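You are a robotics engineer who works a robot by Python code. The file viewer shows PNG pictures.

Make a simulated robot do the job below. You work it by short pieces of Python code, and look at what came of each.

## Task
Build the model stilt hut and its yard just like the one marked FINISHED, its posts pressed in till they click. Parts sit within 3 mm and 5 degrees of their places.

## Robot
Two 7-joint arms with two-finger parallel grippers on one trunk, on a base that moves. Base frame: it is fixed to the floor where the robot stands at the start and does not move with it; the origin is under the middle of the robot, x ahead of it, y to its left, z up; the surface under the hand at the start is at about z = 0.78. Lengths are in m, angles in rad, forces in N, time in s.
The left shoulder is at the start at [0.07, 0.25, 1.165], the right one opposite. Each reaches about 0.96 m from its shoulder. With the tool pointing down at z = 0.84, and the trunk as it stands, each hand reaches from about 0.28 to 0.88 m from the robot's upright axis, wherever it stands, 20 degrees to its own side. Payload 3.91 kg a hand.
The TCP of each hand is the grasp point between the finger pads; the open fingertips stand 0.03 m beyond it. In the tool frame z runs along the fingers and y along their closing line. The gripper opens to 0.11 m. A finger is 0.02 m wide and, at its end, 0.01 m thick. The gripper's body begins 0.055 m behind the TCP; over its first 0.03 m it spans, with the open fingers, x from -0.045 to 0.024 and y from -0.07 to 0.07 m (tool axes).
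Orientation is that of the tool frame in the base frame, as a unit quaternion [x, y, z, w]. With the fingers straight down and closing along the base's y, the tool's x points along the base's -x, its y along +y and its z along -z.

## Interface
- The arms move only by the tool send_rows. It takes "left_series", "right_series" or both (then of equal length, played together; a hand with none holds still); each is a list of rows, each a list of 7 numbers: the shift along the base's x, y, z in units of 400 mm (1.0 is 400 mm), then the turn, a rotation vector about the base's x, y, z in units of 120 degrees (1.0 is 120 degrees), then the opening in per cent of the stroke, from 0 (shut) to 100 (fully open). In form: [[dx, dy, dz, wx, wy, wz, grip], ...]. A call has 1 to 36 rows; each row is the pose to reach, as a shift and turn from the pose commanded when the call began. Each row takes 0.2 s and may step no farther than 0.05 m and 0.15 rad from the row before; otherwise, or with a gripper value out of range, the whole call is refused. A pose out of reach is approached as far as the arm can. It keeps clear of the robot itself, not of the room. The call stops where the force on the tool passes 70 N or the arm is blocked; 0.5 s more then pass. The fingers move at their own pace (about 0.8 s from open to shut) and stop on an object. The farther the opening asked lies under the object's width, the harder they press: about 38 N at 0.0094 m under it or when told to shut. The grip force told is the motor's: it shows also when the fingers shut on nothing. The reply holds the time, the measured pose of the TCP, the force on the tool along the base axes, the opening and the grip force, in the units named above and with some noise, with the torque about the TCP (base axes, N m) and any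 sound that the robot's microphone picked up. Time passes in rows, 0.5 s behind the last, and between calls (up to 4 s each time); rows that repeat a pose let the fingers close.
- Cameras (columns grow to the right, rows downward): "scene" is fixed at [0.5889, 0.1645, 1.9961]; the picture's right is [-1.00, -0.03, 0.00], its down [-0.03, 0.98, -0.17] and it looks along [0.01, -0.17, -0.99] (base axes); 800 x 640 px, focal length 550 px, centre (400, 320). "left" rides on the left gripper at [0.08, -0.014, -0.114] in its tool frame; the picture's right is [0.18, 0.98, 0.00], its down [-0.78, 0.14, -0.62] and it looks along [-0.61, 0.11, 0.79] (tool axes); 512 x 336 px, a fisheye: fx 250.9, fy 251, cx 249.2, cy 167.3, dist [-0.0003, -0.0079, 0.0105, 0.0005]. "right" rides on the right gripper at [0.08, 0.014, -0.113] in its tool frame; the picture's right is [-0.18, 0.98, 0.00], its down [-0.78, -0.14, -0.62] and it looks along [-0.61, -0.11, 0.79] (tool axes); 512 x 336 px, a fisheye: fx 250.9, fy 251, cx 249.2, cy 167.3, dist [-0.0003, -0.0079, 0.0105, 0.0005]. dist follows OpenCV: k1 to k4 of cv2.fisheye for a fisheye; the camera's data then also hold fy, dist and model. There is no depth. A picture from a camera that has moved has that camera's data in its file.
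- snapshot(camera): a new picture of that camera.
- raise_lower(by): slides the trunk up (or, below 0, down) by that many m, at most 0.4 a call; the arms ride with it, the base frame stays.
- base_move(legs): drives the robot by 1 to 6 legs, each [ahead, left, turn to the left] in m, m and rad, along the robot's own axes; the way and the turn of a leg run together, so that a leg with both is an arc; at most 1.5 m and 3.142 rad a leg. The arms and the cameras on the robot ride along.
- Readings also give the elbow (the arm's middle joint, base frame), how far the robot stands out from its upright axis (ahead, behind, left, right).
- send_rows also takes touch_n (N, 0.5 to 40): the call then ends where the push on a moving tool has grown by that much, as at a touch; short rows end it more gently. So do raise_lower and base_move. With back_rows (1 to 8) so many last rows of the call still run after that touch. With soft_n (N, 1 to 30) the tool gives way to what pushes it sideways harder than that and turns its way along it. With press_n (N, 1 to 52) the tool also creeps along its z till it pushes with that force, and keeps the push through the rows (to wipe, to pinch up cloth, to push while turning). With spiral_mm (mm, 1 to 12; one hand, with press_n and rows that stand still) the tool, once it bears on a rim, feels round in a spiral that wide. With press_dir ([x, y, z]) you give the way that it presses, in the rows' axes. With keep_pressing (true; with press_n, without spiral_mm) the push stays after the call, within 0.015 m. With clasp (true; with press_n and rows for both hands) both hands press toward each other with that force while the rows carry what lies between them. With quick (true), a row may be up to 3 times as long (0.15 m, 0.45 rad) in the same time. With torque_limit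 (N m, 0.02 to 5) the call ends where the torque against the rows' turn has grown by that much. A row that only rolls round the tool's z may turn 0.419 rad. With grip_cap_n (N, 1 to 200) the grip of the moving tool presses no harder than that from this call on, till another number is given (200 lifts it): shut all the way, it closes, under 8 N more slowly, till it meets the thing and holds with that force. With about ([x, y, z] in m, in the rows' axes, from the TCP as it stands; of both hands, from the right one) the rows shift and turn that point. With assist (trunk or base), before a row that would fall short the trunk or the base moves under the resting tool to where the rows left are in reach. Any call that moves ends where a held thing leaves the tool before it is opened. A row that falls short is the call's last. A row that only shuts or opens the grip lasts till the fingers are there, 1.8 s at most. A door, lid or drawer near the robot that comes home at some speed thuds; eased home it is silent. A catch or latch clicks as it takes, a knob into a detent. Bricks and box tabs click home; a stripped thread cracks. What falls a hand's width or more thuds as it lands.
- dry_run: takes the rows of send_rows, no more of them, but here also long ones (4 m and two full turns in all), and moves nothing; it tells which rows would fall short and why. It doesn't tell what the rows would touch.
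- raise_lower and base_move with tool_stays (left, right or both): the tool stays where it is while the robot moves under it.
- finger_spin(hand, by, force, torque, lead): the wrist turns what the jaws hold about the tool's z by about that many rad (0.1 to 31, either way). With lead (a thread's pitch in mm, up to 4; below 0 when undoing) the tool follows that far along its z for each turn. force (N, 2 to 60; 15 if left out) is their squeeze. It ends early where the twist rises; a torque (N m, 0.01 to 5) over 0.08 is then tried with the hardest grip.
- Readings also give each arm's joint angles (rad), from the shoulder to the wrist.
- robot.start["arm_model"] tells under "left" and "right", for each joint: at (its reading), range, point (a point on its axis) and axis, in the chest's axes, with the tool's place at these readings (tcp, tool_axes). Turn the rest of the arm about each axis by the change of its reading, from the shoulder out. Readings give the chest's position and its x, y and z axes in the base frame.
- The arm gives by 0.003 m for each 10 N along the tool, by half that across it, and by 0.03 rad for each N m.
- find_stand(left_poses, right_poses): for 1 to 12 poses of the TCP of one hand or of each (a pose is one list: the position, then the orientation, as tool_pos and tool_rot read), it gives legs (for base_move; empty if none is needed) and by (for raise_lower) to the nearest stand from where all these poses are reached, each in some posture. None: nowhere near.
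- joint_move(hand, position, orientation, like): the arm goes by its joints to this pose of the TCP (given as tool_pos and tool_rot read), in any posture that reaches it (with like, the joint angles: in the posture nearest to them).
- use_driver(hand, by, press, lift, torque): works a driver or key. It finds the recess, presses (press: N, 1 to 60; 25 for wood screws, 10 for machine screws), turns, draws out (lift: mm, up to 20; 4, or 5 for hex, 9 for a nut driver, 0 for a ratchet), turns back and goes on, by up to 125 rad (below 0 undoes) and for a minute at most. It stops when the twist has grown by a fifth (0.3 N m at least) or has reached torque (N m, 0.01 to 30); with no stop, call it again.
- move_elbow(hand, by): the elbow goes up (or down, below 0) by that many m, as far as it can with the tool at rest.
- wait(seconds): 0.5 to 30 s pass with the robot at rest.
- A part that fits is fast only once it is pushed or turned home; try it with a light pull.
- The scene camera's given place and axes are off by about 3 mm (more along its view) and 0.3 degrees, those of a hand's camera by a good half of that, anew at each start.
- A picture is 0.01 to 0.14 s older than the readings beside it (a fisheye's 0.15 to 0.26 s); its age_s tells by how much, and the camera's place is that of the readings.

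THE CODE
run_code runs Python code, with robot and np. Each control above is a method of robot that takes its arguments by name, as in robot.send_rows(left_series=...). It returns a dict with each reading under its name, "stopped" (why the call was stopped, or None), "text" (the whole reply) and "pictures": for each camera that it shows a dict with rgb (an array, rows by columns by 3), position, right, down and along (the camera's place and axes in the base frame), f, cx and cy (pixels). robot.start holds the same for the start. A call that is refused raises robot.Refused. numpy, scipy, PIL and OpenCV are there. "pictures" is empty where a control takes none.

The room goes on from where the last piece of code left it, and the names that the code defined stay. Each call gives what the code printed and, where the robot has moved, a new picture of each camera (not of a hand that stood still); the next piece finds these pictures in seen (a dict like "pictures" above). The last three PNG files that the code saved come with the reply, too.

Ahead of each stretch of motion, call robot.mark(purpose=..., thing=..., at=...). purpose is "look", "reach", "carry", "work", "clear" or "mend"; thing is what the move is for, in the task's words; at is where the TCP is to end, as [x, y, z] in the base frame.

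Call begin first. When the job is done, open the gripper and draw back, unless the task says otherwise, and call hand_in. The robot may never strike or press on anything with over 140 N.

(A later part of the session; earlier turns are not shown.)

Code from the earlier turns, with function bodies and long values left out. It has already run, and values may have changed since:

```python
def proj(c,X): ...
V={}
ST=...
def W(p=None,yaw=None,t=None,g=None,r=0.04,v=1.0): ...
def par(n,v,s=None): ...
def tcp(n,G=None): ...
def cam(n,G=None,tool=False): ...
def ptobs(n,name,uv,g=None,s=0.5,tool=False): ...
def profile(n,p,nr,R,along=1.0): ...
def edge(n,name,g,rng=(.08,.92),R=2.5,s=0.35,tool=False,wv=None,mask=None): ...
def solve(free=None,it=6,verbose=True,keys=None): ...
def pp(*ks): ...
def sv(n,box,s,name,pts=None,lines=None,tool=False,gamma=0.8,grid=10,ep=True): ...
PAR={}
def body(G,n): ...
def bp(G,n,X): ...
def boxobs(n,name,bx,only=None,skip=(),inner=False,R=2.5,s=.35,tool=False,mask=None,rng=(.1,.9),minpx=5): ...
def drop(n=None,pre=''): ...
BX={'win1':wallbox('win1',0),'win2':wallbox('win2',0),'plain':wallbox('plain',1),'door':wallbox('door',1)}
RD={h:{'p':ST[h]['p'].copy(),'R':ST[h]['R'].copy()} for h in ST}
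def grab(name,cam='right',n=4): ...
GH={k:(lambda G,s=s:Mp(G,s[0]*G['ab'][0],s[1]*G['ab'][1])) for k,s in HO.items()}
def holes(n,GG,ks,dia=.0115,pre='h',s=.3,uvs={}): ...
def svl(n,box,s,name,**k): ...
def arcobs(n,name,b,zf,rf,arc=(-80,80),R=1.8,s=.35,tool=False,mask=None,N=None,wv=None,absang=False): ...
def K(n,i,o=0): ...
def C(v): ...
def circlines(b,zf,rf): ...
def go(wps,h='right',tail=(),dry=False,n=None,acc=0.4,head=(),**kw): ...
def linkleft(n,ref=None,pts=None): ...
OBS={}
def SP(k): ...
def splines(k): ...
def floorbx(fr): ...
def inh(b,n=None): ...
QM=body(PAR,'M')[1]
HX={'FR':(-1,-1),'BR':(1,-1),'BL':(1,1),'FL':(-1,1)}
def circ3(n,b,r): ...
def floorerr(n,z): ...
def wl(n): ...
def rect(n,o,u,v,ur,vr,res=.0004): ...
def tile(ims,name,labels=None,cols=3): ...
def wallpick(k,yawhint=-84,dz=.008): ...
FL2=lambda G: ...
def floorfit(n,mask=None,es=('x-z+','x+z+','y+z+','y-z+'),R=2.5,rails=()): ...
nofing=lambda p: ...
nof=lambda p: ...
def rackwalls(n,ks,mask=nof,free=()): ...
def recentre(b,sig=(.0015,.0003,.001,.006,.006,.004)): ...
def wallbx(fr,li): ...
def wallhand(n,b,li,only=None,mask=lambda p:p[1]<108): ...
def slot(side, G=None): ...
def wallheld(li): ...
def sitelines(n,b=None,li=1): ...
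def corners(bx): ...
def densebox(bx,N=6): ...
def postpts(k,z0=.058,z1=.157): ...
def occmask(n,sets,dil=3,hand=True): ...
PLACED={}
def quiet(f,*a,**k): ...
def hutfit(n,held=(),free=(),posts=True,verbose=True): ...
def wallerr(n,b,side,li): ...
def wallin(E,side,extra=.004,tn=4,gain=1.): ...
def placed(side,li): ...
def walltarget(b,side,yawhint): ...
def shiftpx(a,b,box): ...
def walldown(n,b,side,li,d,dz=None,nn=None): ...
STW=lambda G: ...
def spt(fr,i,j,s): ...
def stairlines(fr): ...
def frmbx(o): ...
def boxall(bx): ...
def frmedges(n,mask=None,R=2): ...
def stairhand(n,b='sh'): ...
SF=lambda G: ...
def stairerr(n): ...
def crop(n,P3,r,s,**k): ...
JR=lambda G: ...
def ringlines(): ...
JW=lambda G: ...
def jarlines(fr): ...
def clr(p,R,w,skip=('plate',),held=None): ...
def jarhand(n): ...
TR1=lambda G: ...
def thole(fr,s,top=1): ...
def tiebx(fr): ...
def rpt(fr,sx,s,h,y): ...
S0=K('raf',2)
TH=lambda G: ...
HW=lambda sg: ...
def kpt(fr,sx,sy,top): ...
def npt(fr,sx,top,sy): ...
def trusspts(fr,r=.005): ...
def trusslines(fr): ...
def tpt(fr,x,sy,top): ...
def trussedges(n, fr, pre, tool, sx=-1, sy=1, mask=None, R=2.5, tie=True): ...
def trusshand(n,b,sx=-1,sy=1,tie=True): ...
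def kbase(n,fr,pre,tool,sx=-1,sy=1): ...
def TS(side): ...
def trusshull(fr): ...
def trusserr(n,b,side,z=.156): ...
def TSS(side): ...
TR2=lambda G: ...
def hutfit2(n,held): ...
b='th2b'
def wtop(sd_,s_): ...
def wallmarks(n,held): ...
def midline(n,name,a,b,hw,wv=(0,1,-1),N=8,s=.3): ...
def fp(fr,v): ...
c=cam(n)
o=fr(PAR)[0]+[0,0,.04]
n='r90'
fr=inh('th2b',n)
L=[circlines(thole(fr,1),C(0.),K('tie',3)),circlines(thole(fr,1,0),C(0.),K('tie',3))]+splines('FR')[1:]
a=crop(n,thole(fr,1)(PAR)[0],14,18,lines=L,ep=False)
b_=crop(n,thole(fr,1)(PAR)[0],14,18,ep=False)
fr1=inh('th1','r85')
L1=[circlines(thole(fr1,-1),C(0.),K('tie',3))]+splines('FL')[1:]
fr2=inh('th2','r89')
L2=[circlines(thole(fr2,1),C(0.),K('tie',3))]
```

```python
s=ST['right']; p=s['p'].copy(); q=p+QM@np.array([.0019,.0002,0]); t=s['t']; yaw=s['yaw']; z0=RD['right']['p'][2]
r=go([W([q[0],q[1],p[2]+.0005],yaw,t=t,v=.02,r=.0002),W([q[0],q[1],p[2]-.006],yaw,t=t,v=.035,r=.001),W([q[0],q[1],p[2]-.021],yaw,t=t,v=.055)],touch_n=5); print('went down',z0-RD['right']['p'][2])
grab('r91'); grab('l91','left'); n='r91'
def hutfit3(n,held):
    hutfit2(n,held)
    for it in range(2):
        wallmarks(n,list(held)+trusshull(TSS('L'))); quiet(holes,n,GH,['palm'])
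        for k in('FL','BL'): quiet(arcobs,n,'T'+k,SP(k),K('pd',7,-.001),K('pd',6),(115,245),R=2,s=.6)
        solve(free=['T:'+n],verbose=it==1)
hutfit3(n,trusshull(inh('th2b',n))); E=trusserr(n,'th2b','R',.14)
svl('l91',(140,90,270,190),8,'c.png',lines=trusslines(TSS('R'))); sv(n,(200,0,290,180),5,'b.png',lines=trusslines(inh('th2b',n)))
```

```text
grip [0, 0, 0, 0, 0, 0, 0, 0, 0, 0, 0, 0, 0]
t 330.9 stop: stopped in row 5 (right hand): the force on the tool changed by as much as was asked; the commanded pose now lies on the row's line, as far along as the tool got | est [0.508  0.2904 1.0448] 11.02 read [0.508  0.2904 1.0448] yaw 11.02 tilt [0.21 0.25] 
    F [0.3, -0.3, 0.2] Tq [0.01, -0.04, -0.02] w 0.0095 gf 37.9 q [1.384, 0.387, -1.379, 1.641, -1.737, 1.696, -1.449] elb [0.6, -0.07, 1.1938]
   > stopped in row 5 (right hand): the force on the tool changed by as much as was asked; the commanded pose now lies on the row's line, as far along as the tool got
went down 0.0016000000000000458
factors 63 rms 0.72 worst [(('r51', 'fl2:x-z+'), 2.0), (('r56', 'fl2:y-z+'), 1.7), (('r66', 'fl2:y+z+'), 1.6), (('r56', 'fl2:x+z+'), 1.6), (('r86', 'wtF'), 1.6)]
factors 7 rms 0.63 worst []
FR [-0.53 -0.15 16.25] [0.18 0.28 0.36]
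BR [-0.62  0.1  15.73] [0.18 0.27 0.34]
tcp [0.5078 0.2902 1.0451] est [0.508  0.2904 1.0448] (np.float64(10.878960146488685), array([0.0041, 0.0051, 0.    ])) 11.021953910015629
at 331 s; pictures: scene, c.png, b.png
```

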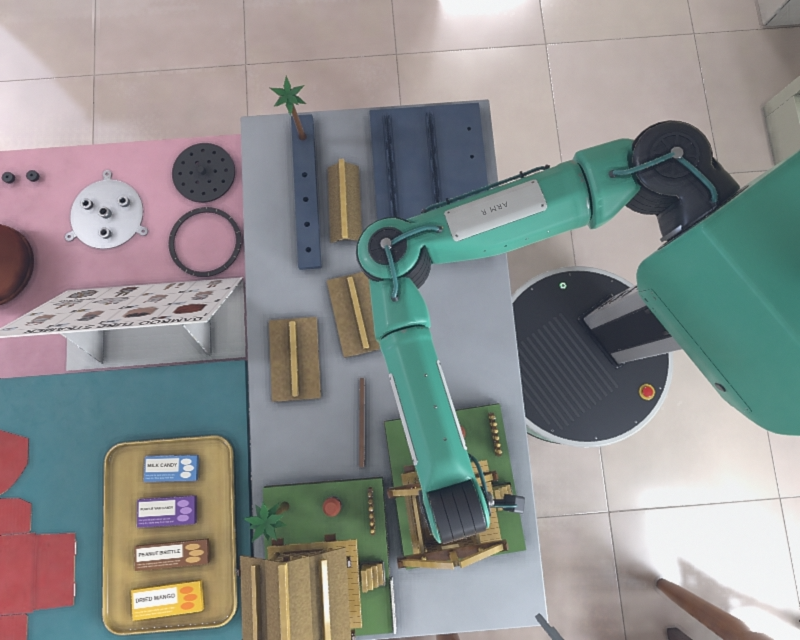

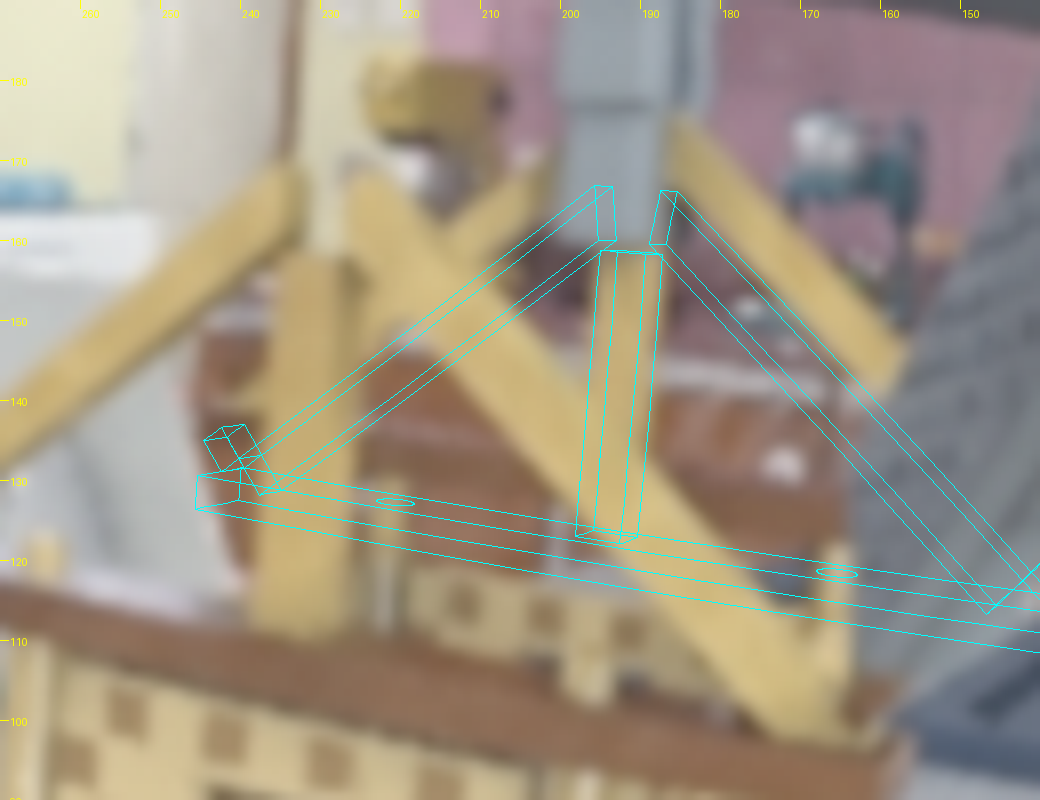

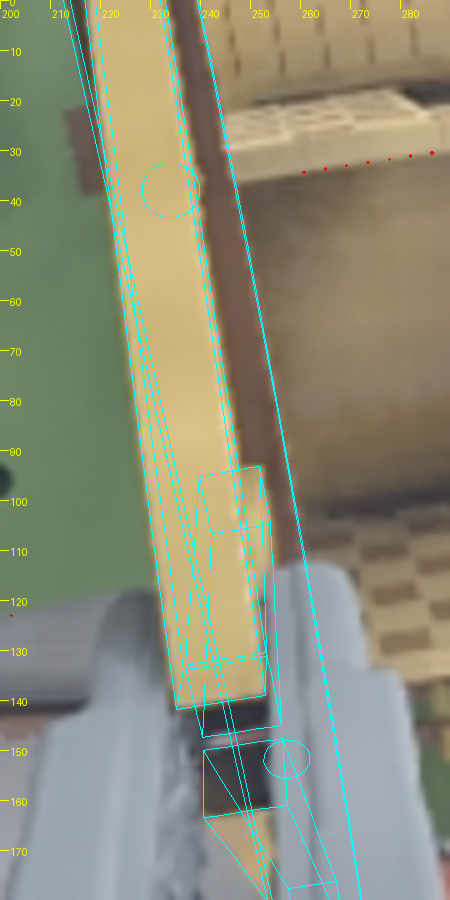

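```python
s=ST['right']; p=s['p'].copy(); q=p+QM@np.array([.0011,.0005,0]); t=s['t']; yaw=s['yaw']; z0=RD['right']['p'][2]
r=go([W([q[0],q[1],p[2]+.0008],yaw,t=t,v=.02,r=.0002),W([q[0],q[1],p[2]-.005],yaw,t=t,v=.035,r=.001),W([q[0],q[1],p[2]-.020],yaw,t=t,v=.055)],touch_n=5); print('went down',z0-RD['right']['p'][2])
grab('r92'); grab('l92','left'); n='r92'
hutfit3(n,trusshull(inh('th2b',n))); E=trusserr(n,'th2b','R',.14)
svl('l92',(140,90,270,190),8,'c.png',lines=trusslines(TSS('R'))); sv(n,(200,0,290,180),5,'b.png',lines=trusslines(inh('th2b',n)))
```

```text
grip [0, 0, 0, 0, 0, 0, 0, 0, 0, 0, 0, 0]
t 333.9 stop: stopped in row 12 (right hand): the force on the tool changed by as much as was asked; the commanded pose now lies on the row's line, as far along as the tool got | est [0.5094 0.2912 1.0301] 10.78 read [0.5094 0.2912 1.0301] yaw 10.78 tilt [-0.03  0.34] 
    F [0.0, -1.2, 0.2] Tq [-0.08, -0.04, -0.02] w 0.0095 gf 38.0 q [1.367, 0.386, -1.393, 1.628, -1.754, 1.677, -1.457] elb [0.5966, -0.0698, 1.1868]
   > stopped in row 12 (right hand): the force on the tool changed by as much as was asked; the commanded pose now lies on the row's line, as far along as the tool got
went down 0.014699999999999935
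factors 65 rms 0.71 worst [(('r51', 'fl2:x-z+'), 2.0), (('r56', 'fl2:y-z+'), 1.7), (('r66', 'fl2:y+z+'), 1.6), (('r56', 'fl2:x+z+'), 1.6), (('r86', 'wtF'), 1.6)]
factors 7 rms 0.47 worst []
FR [1.34 0.08 0.84] [0.17 0.26 0.33]
BR [1.25 0.13 0.3 ] [0.17 0.25 0.31]
tcp [0.5096 0.291  1.0297] est [0.5094 0.2912 1.0301] (np.float64(10.7669879854279), array([-0.0003,  0.0045,  0.    ])) 10.782926781765596
at 334 s; pictures: scene, right, c.png, b.png
```

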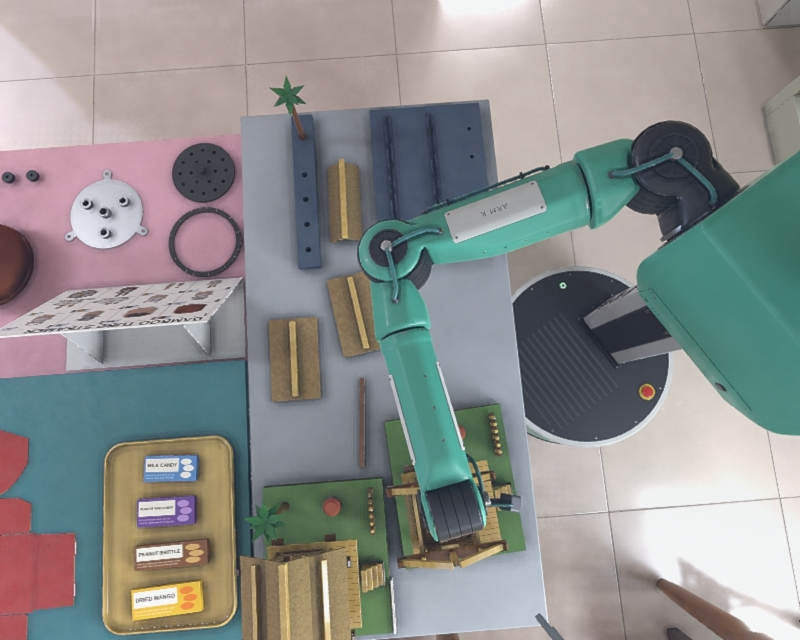

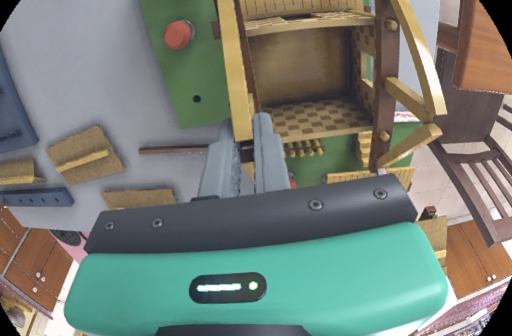

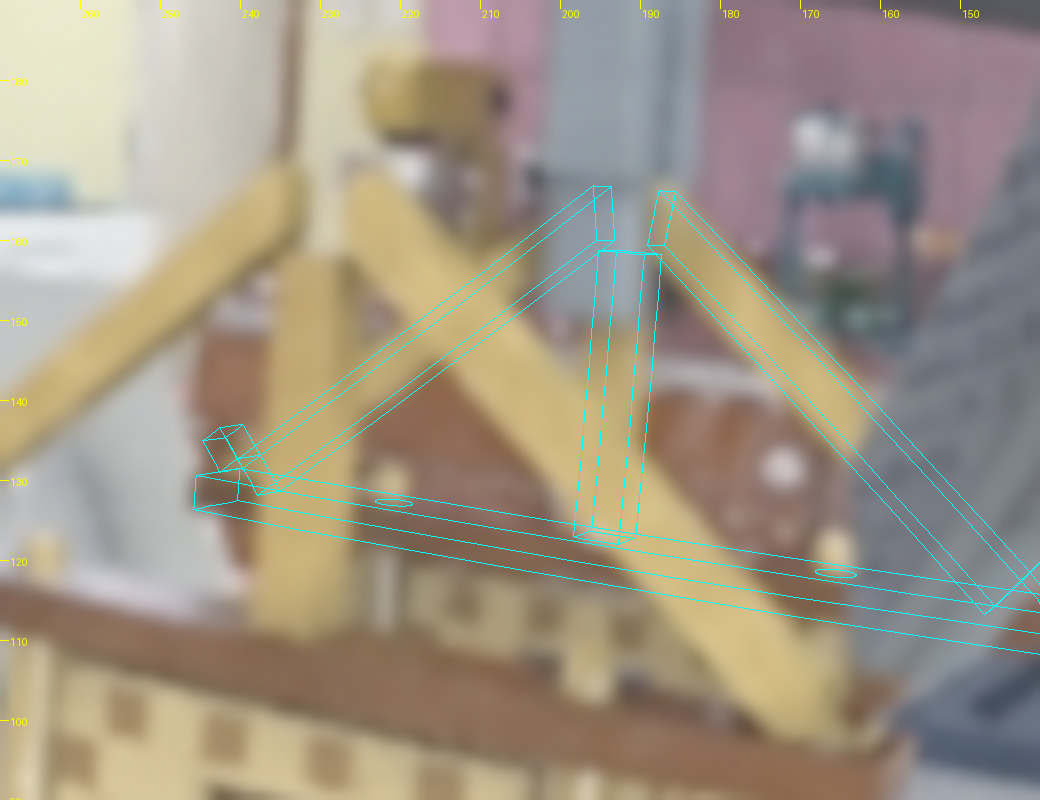

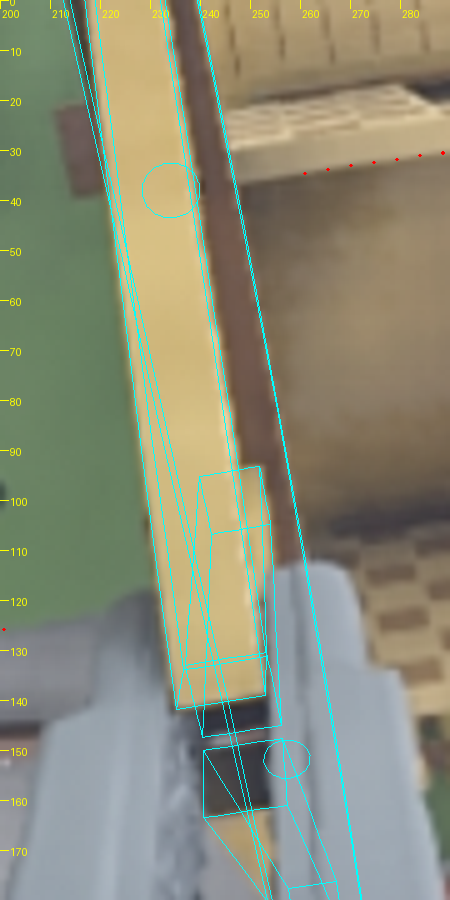

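```python
OBS['trussR']=trusspts(TSS('R'))
F0=np.array([.755,.505,.98]); print({n:(proj(cam(n),[F0])[0].round().tolist(),round(float(np.linalg.norm(cam(n)['position']-F0)),2)) for n in V if (n[0] in'rs' or n in('left0','l4','l5','l92')) and -30<proj(cam(n),[F0])[0][0]<(540 if n[0]!='s' else 800) and -30<proj(cam(n),[F0])[0][1]<(240 if n[0]!='s' else 700)}); print([n for n in V if n[0]=='l'][:6])
par('FM',[.755,.505,.8049,0,0,np.radians(6.3)],[1,1,.0005,.001,.001,1]); FM=lambda G:body(G,'FM')
def finlines():
    o,Q=FM(PAR); p_,Qm,lo,hi=BX['plate'](PAR); L=boxall(lambda G:(o,Q,lo,hi))+boxall(floorbx(lambda G:(o+[0,0,.0588],Q)))
    for sy in(1,-1): L+=trusslines(lambda G,sy=sy:(o+Q@np.array([0,sy*.062,.14]),Q))
    return L
sv('s37',(220,460,420,640),5,'a.png',ep=False,lines=finlines()); sv('r54',(280,0,512,170),4.5,'b.png',ep=False,lines=finlines())
svl('l4',(0,0,512,336),2.2,'c.png',lines=finlines())
```

```text
{'scene0': ([296.0, 610.0], 1.08), 's1': ([296.0, 610.0], 1.08), 's3': ([296.0, 610.0], 1.08), 's4': ([296.0, 610.0], 1.08), 'l5': ([369.0, 154.0], 0.5), 's5': ([296.0, 610.0], 1.08), 's8': ([296.0, 610.0], 1.08), 's12': ([296.0, 610.0], 1.08), 's17': ([296.0, 610.0], 1.08), 's22': ([296.0, 610.0], 1.08), 's28': ([296.0, 610.0], 1.08), 'r30': ([326.0, 198.0], 0.53), 's30': ([296.0, 610.0], 1.08), 'r31': ([328.0, 200.0], 0.53), 'r33': ([324.0, 196.0], 0.56), 'r34': ([426.0, 239.0], 0.63), 's34': ([296.0, 610.0], 1.08), 's35': ([296.0, 610.0], 1.08), 's36': ([296.0, 610.0], 1.08), 'r37': ([536.0, 0.0], 0.25), 's37': ([296.0, 610.0], 1.08), 'r54': ([495.0, -15.0], 0.28), 'l92': ([369.0, 154.0], 0.5)}
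['left0', 'l4', 'l5', 'l6', 'l8', 'l10']
at 334 s; pictures: a.png, b.png, c.png
```

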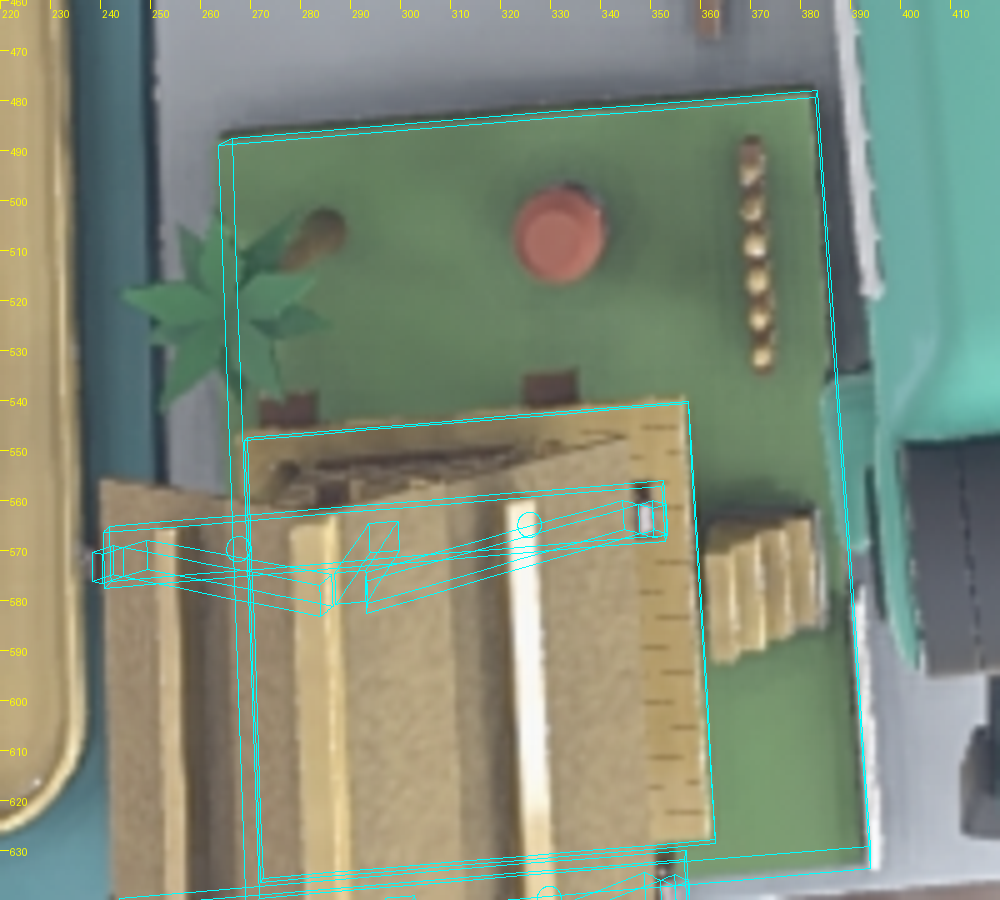

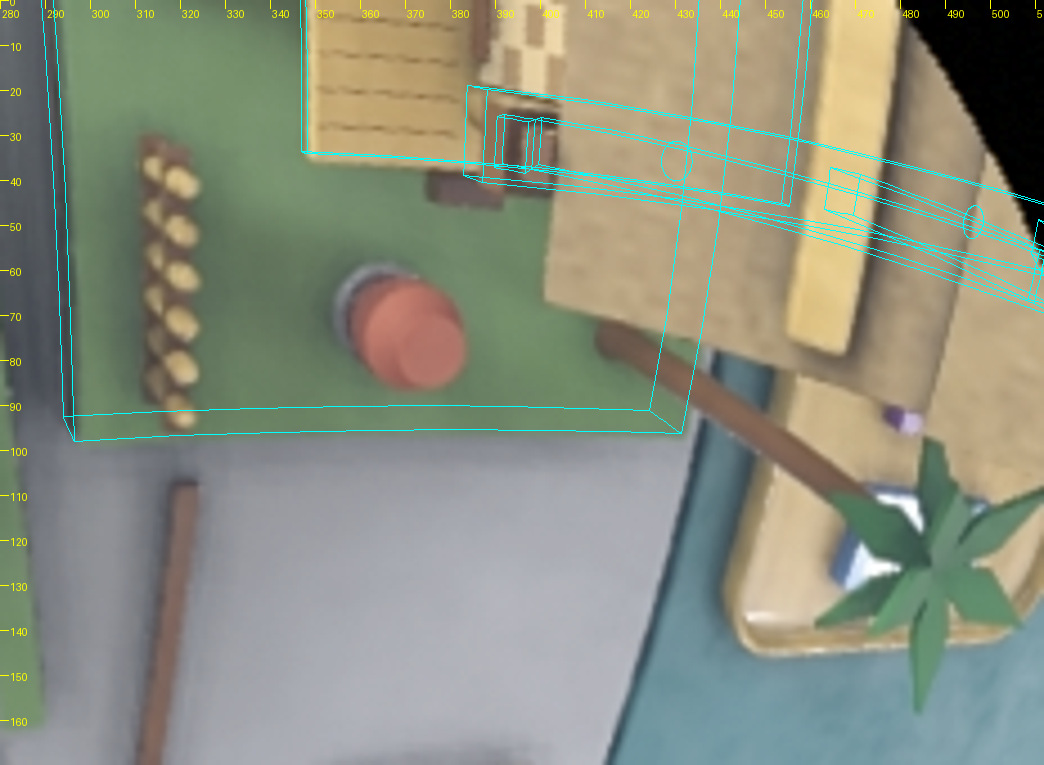

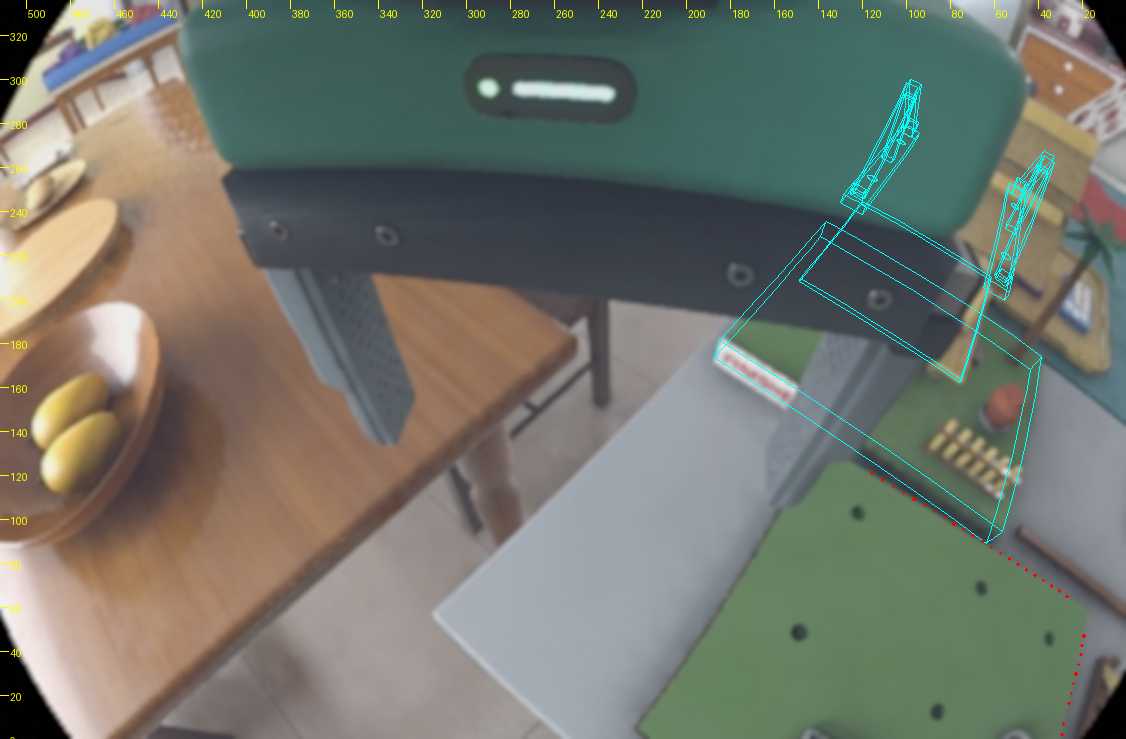

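```python
FPL=lambda G:(*FM(G),*BX['plate'](G)[2:]); FFL=floorbx(lambda G:(FM(G)[0]+[0,0,.0588],FM(G)[1]))
for it in range(3):
    R_=3 if it==0 else 2
    quiet(boxobs,'s37','Fpl',FPL,only=['y-z+','x-z+'],R=R_,mask=lambda p:p[1]<530 and p[0]>268); quiet(boxobs,'s37','Ffl',FFL,only=['y-z+','x-z+'],R=R_,mask=lambda p:(p[0]>352 and p[1]<620) or (285<p[0]<320))
    for n in('r54','r55','r43','r44','r70','r73'):
        m=occmask(n,[densebox(b) for b in PLACED.values()]+[postpts(k) for k in HX]+[densebox(floorbx(FL2))] if n in('r70','r73') else [postpts(k) for k in HX],dil=3)
        fj=[np.array([bp(PAR,'FM',[x,y,z]) for x in(-.145,-.118) for y in(-.175,-.07) for z in(0,.045)]),np.array([bp(PAR,'FM',[x,y,z]) for x in(-.075,-.035) for y in(-.16,-.12) for z in(0,.045)]),np.array([bp(PAR,'FM',[x,y,z]) for x in(.0,.09) for y in(-.19,-.1) for z in(0.12,.18)]+[bp(PAR,'FM',[.045,-.144,0])])]
        m2=occmask(n,fj,dil=2)
        quiet(boxobs,n,'Fpl',FPL,only=['y-z+'],R=R_,mask=lambda p:m(p) and m2(p)); quiet(boxobs,n,'Ffl',FFL,only=['x-z-'],R=R_,mask=m)
    for n in('r87','r84','r59'):
        quiet(boxobs,n,'Fpl',FPL,only=['y+z+'],R=R_,mask=occmask(n,[]))
    solve(free=['FM'],verbose=it==2)
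pp('FM'); print(np.degrees(PAR['FM'][5]))
par('pan1',[.68,-.05,.7806,0,0,np.radians(104)],[1,1,.0005,.002,.002,1]); par('pan2',[.82,.05,.7806,0,0,np.radians(93)],[1,1,.0005,.002,.002,1])
for k,P_ in(('1',[.68,-.05,.79]),('2',[.82,.05,.79])): print({n:(proj(cam(n),[P_])[0].round().tolist(),round(float(np.linalg.norm(cam(n)['position']-P_)),2)) for n in V if n[0]=='r' and 0<proj(cam(n),[P_])[0][0]<512 and -10<proj(cam(n),[P_])[0][1]<200 and np.linalg.norm(cam(n)['position']-P_)<.42})
sv('s37',(260,260,400,410),7,'a.png',ep=False); sv('r46',(0,0,150,240),4.5,'b.png',ep=False); sv('r27',(190,90,460,230),4,'c.png',ep=False)
```

```text
factors 19 rms 0.93 worst [(('r87', 'Fpl:y+z+'), 2.7), (('s37', 'Ffl:y-z+'), 1.6)]
  FM [ 0.757   0.503   0.8043  0.0004 -0.0001  0.109 ] +- [0.25 0.16 0.26 0.97 0.98 2.18]
6.242855831168377
{'r46': ([39.0, 75.0], 0.23), 'r47': ([26.0, 79.0], 0.22), 'r88': ([15.0, 23.0], 0.28), 'r89': ([18.0, 23.0], 0.28)}
{'r46': ([3.0, 174.0], 0.37)}
at 334 s; pictures: a.png, b.png, c.png
```

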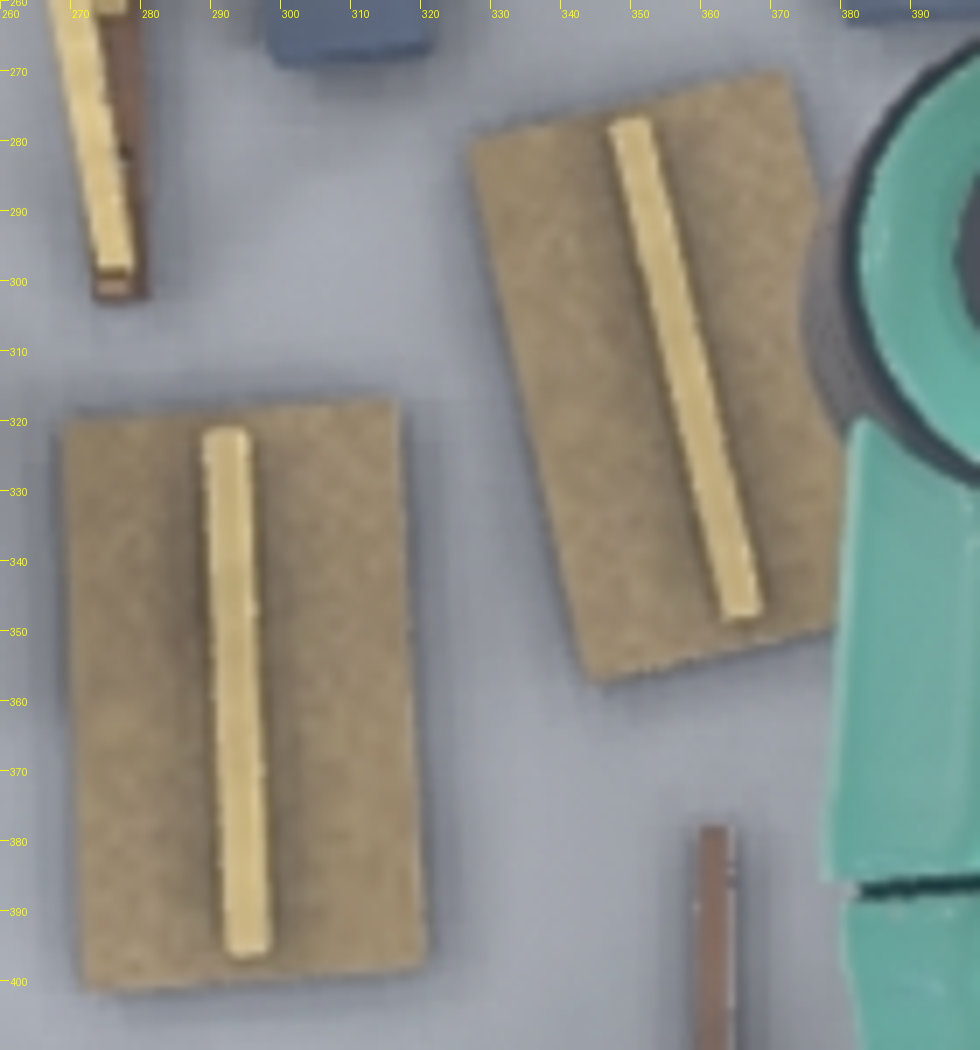

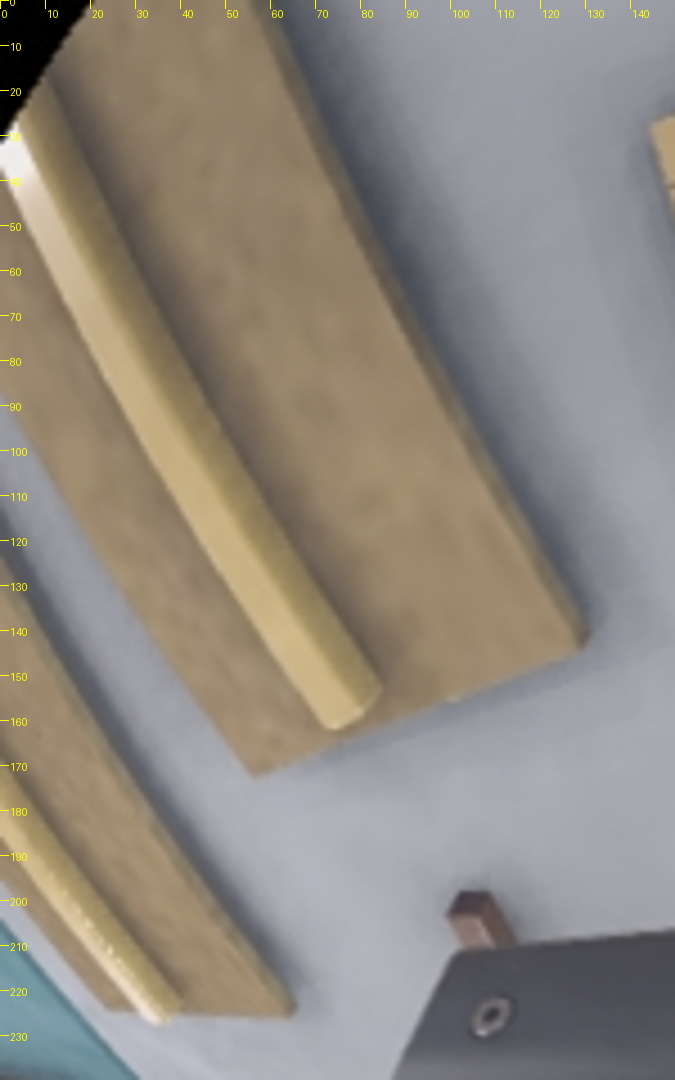

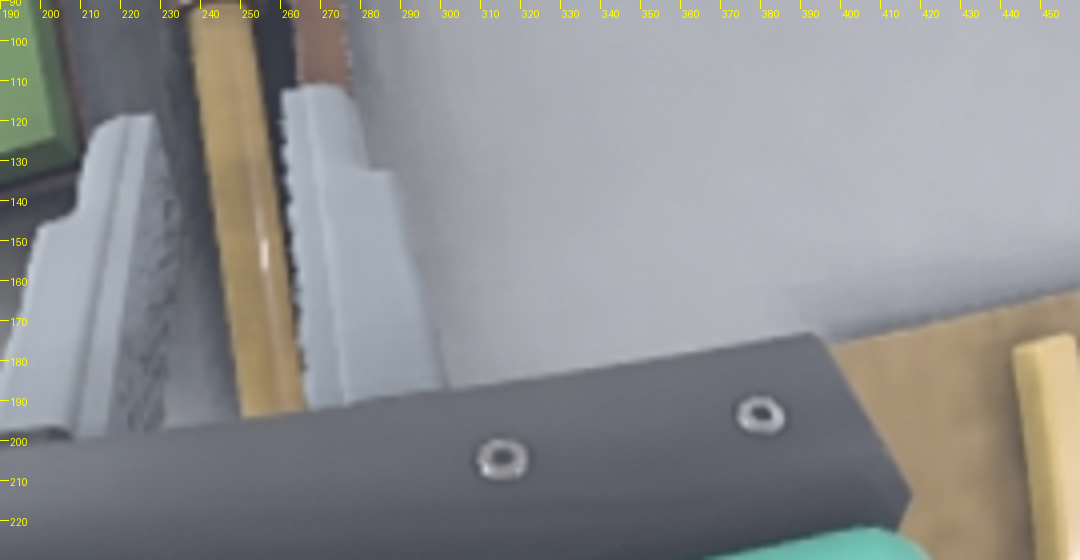

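```python
par('pnd',[.092,.054,.005,.083,.006,.012,0.],[.01,.01,.002,.01,.002,.005,.005])  # half length, half width, thickness, batten half length, half width, height, offset
def panbx(fr): return lambda G:(*fr(G),np.array([-G['pnd'][0],-G['pnd'][1],0]),G['pnd'][:3].copy())
def batbx(fr): return lambda G:(*fr(G),np.array([-G['pnd'][3],G['pnd'][6]-G['pnd'][4],G['pnd'][2]]),np.array([G['pnd'][3],G['pnd'][6]+G['pnd'][4],G['pnd'][2]+G['pnd'][5]]))
def bc(bx,sx,sy,sz): 
    def f(G):
        p,Q,lo,hi=bx(G); return p+Q@np.array([(hi if sx>0 else lo)[0],(hi if sy>0 else lo)[1],(hi if sz>0 else lo)[2]])
    return f
P1=lambda G:body(G,'pan1'); P2=lambda G:body(G,'pan2')
# panel X along +y, panel Y along -x (to the right in the scene picture)
O=[('s37',bc(panbx(P2),-1,-1,1),268.7,320),('s37',bc(panbx(P2),1,-1,1),271.5,401.7),('s37',bc(panbx(P2),-1,1,0),317,317),('s37',bc(panbx(P2),1,1,0),321.2,398.2),
('s37',bc(panbx(P1),-1,-1,1),326.8,280),('s37',bc(panbx(P1),1,-1,1),344,358),('s37',bc(panbx(P1),-1,1,0),372.8,269.7),
('r46',bc(panbx(P1),1,1,1),129.6,144.5),('r46',bc(panbx(P1),1,1,0),131.3,141.3),('r46',bc(panbx(P1),1,-1,1),56,172.5),('r46',bc(panbx(P2),1,1,1),65,225.7),('r46',bc(panbx(P2),1,-1,1),23.5,224.3),
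('r46',bc(batbx(P1),1,-1,1),73,162.3),('r46',bc(batbx(P1),1,1,0),84.7,153),('r27',bc(batbx(P2),1,1,0),443.2,176.5)]
for j,(n,g,u,v) in enumerate(O): ptobs(n,f'pp{j}',(u,v),g,.7)
solve(free=['pan1','pan2','pnd'])
def panlines(fr): return boxall(panbx(fr))+boxall(batbx(fr))
def panfit(n,fr,pre,mask=None,R=2,tool=False,bat=True,slab=True):
    mb=occmask(n,[densebox(batbx(fr if not tool else (lambda G:(tcp(n)[0]+tcp(n)[1]@fr(G)[0],tcp(n)[1]@fr(G)[1]))))],dil=2,hand=False); m=mask or (lambda p:True)
    if slab: quiet(boxobs,n,pre+'s',panbx(fr),R=R,mask=lambda p:m(p) and mb(p),tool=tool,rng=(.05,.95))
    if bat: quiet(boxobs,n,pre+'b',batbx(fr),R=R,mask=m,tool=tool,rng=(.05,.95),s=.45)
for it in range(3):
    panfit('s37',P2,'p2'); panfit('s37',P1,'p1',mask=lambda p:p[0]<371 or p[1]<285)
    for n in('r46','r47','r88','r89','r65','r66','r67','r92','r81'):
        m=occmask(n,[],dil=3)
        if n not in('r88','r89'): panfit(n,P2,'p2',mask=m)
        panfit(n,P1,'p1',mask=m)
    solve(free=['pan1','pan2','pnd'],verbose=it==2)
for k in('pan1','pan2','pnd'): pp(k)
print(np.degrees(PAR['pan1'][5]),np.degrees(PAR['pan2'][5]))
Lp=panlines(P1)+panlines(P2)
sv('s37',(260,260,400,410),7,'a.png',lines=Lp); sv('r46',(0,0,150,240),4.5,'b.png',lines=Lp); sv('r67',(20,130,180,230),6,'c.png',lines=Lp)
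```

```text
factors 15 rms 0.60 worst []
factors 113 rms 2.16 worst [(('r92', 'p2s:y+z-'), 5.3), (('r92', 'p2s:x+z-'), 4.8), (('r47', 'p2s:y+z-'), 4.6), (('r89', 'p1b:y+z+'), 4.4), (('r81', 'p1s:y+z-'), 4.3), (('r89', 'p1s:y+z+'), 4.2)]
  pan1 [ 0.6878 -0.0498  0.7814  0.0043  0.0079  1.8341] +- [0.1  0.07 0.17 1.54 1.28 1.51]
  pan2 [0.8222 0.055  0.7824 0.0018 0.0004 1.6798] +- [0.24 0.19 0.23 1.76 1.77 3.16]
  pnd [ 0.0899  0.0527  0.0083  0.0817  0.0046  0.0097 -0.0003] +- [0.07 0.12 0.22 0.1  0.16 0.26 0.18]
105.08658124872069 96.24489944404877
at 334 s; pictures: a.png, b.png, c.png
```

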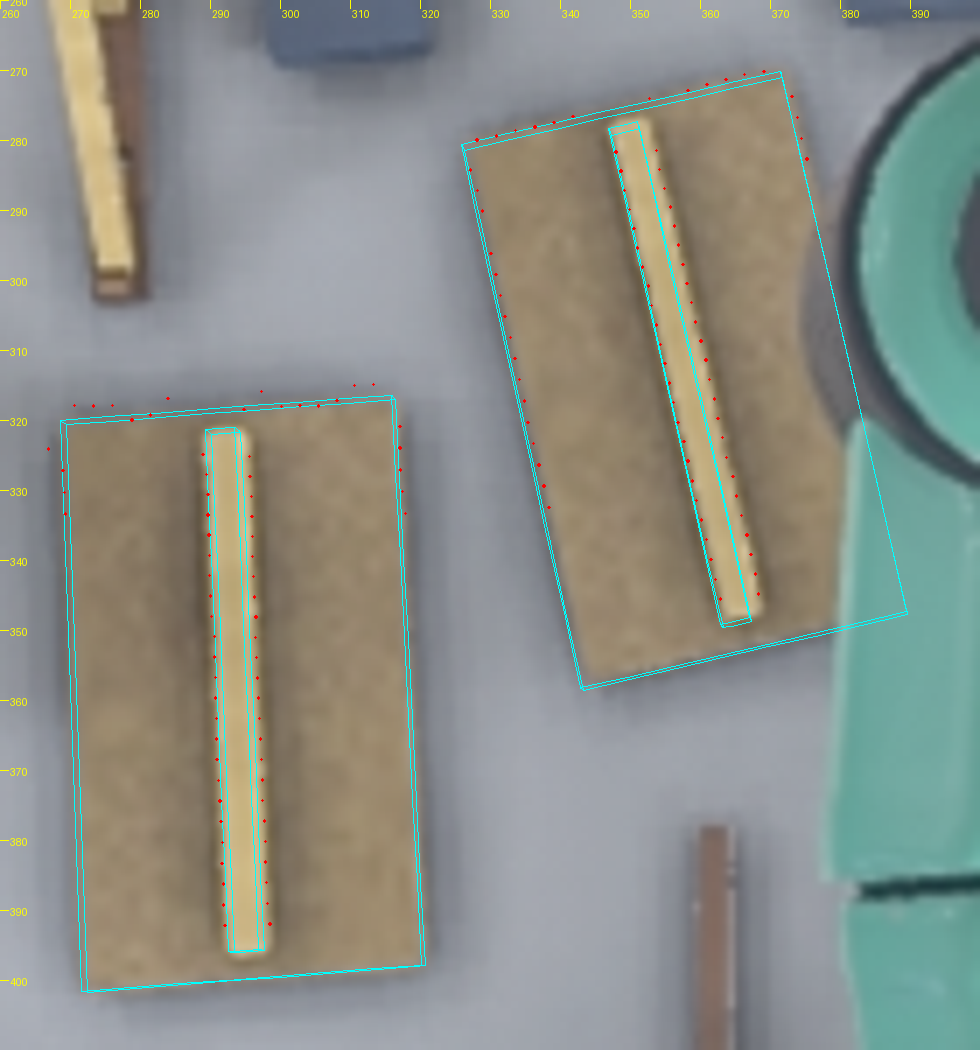

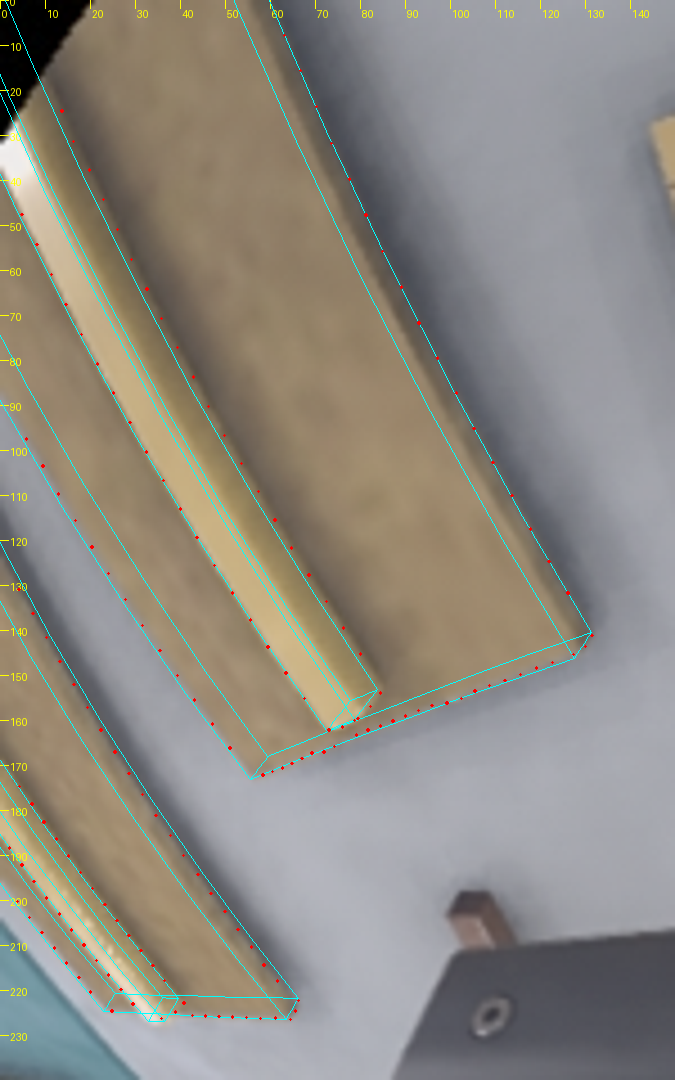

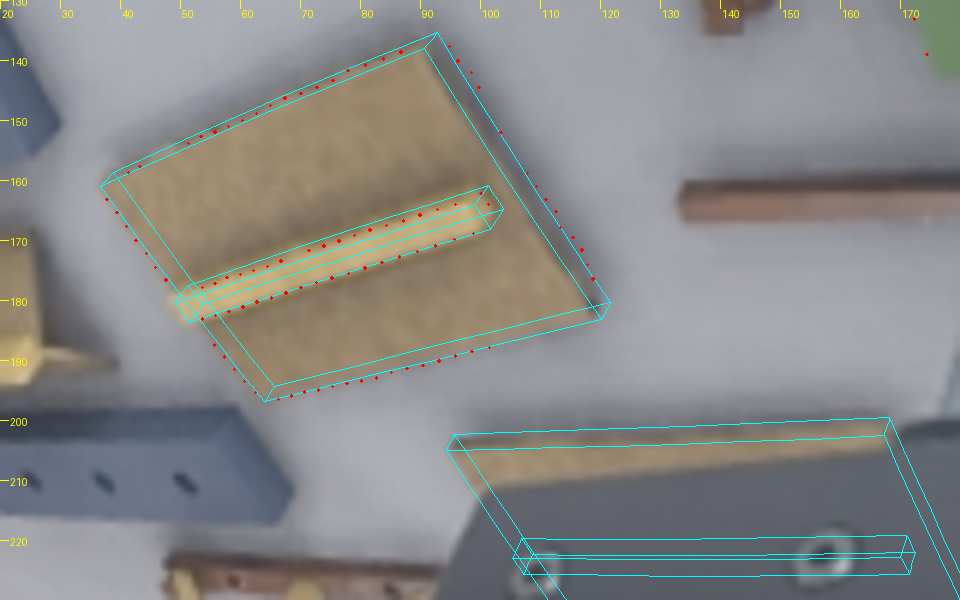

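```python
for n in('s37','r46','r47','r88','r89','r65','r66','r67','r92','r81'):
    for pre in('p1s','p1b','p2s','p2b'): drop(n,pre)
solve(free=['pan1','pan2','pnd'])
for k in('pan1','pan2','pnd'): pp(k)
print(np.degrees(PAR['pan1'][5]),np.degrees(PAR['pan2'][5]))
def roof(fr,sx,sy=None):
    # frame of a panel lying on the slope that falls toward sx; fr is the hut frame at plate top
    def f(G):
        o,Q=fr(G); th,za=G['raf'][:2]; s_,y=(G[sy] if sy else (G['raf'][5]-G['pnd'][1],0))
        c=np.array([sx*s_*np.cos(th),y,.14+za-s_*np.sin(th)]); nz=np.array([sx*np.sin(th),0,np.cos(th)]); ex=np.array([0,1.,0])
        return o+Q@c,Q@np.c_[ex,np.cross(nz,ex),nz]
    return f
par('fpF',[.066,0],[.005,.01]); par('fpB',[.066,0],[.005,.01])
def ridgebx(fr,y=0): return lambda G:(fr(G)[0]+fr(G)[1]@np.array([0,y,.14+G['king'][2]]),fr(G)[1],np.array([-.005,-G['rd'][0]/2,0]),np.array([.005,G['rd'][0]/2,.01]))
print(PAR['rd'],PAR['ridge'])
Lr=panlines(roof(FM,-1,'fpF'))+panlines(roof(FM,1,'fpB'))+boxall(ridgebx(FM))
sv('s37',(220,520,380,640),6,'a.png',ep=False,lines=Lr); sv('r54',(370,0,512,130),7,'b.png',ep=False,lines=Lr); svl('l45',(290,110,440,215),7,'c.png',lines=Lr)
```

```text
factors 15 rms 0.60 worst []
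  pan1 [ 0.6867 -0.051   0.7808  0.     -0.0003  1.8285] +- [0.61 0.55 0.47 1.98 1.99 5.38]
  pan2 [ 0.8223  0.0549  0.7809 -0.0001 -0.0005  1.676 ] +- [0.67 0.57 0.46 1.98 1.98 6.29]
  pnd [ 0.0908  0.0528  0.007   0.083   0.0047  0.0103 -0.0016] +- [0.46 0.41 0.65 0.63 1.03 1.69 1.19]
104.76296211731359 96.02701569576185
[0.1894 0.0103 0.0077] [0.6676 0.1874 0.789  0.     0.     1.6111]
at 334 s; pictures: a.png, b.png, c.png
```

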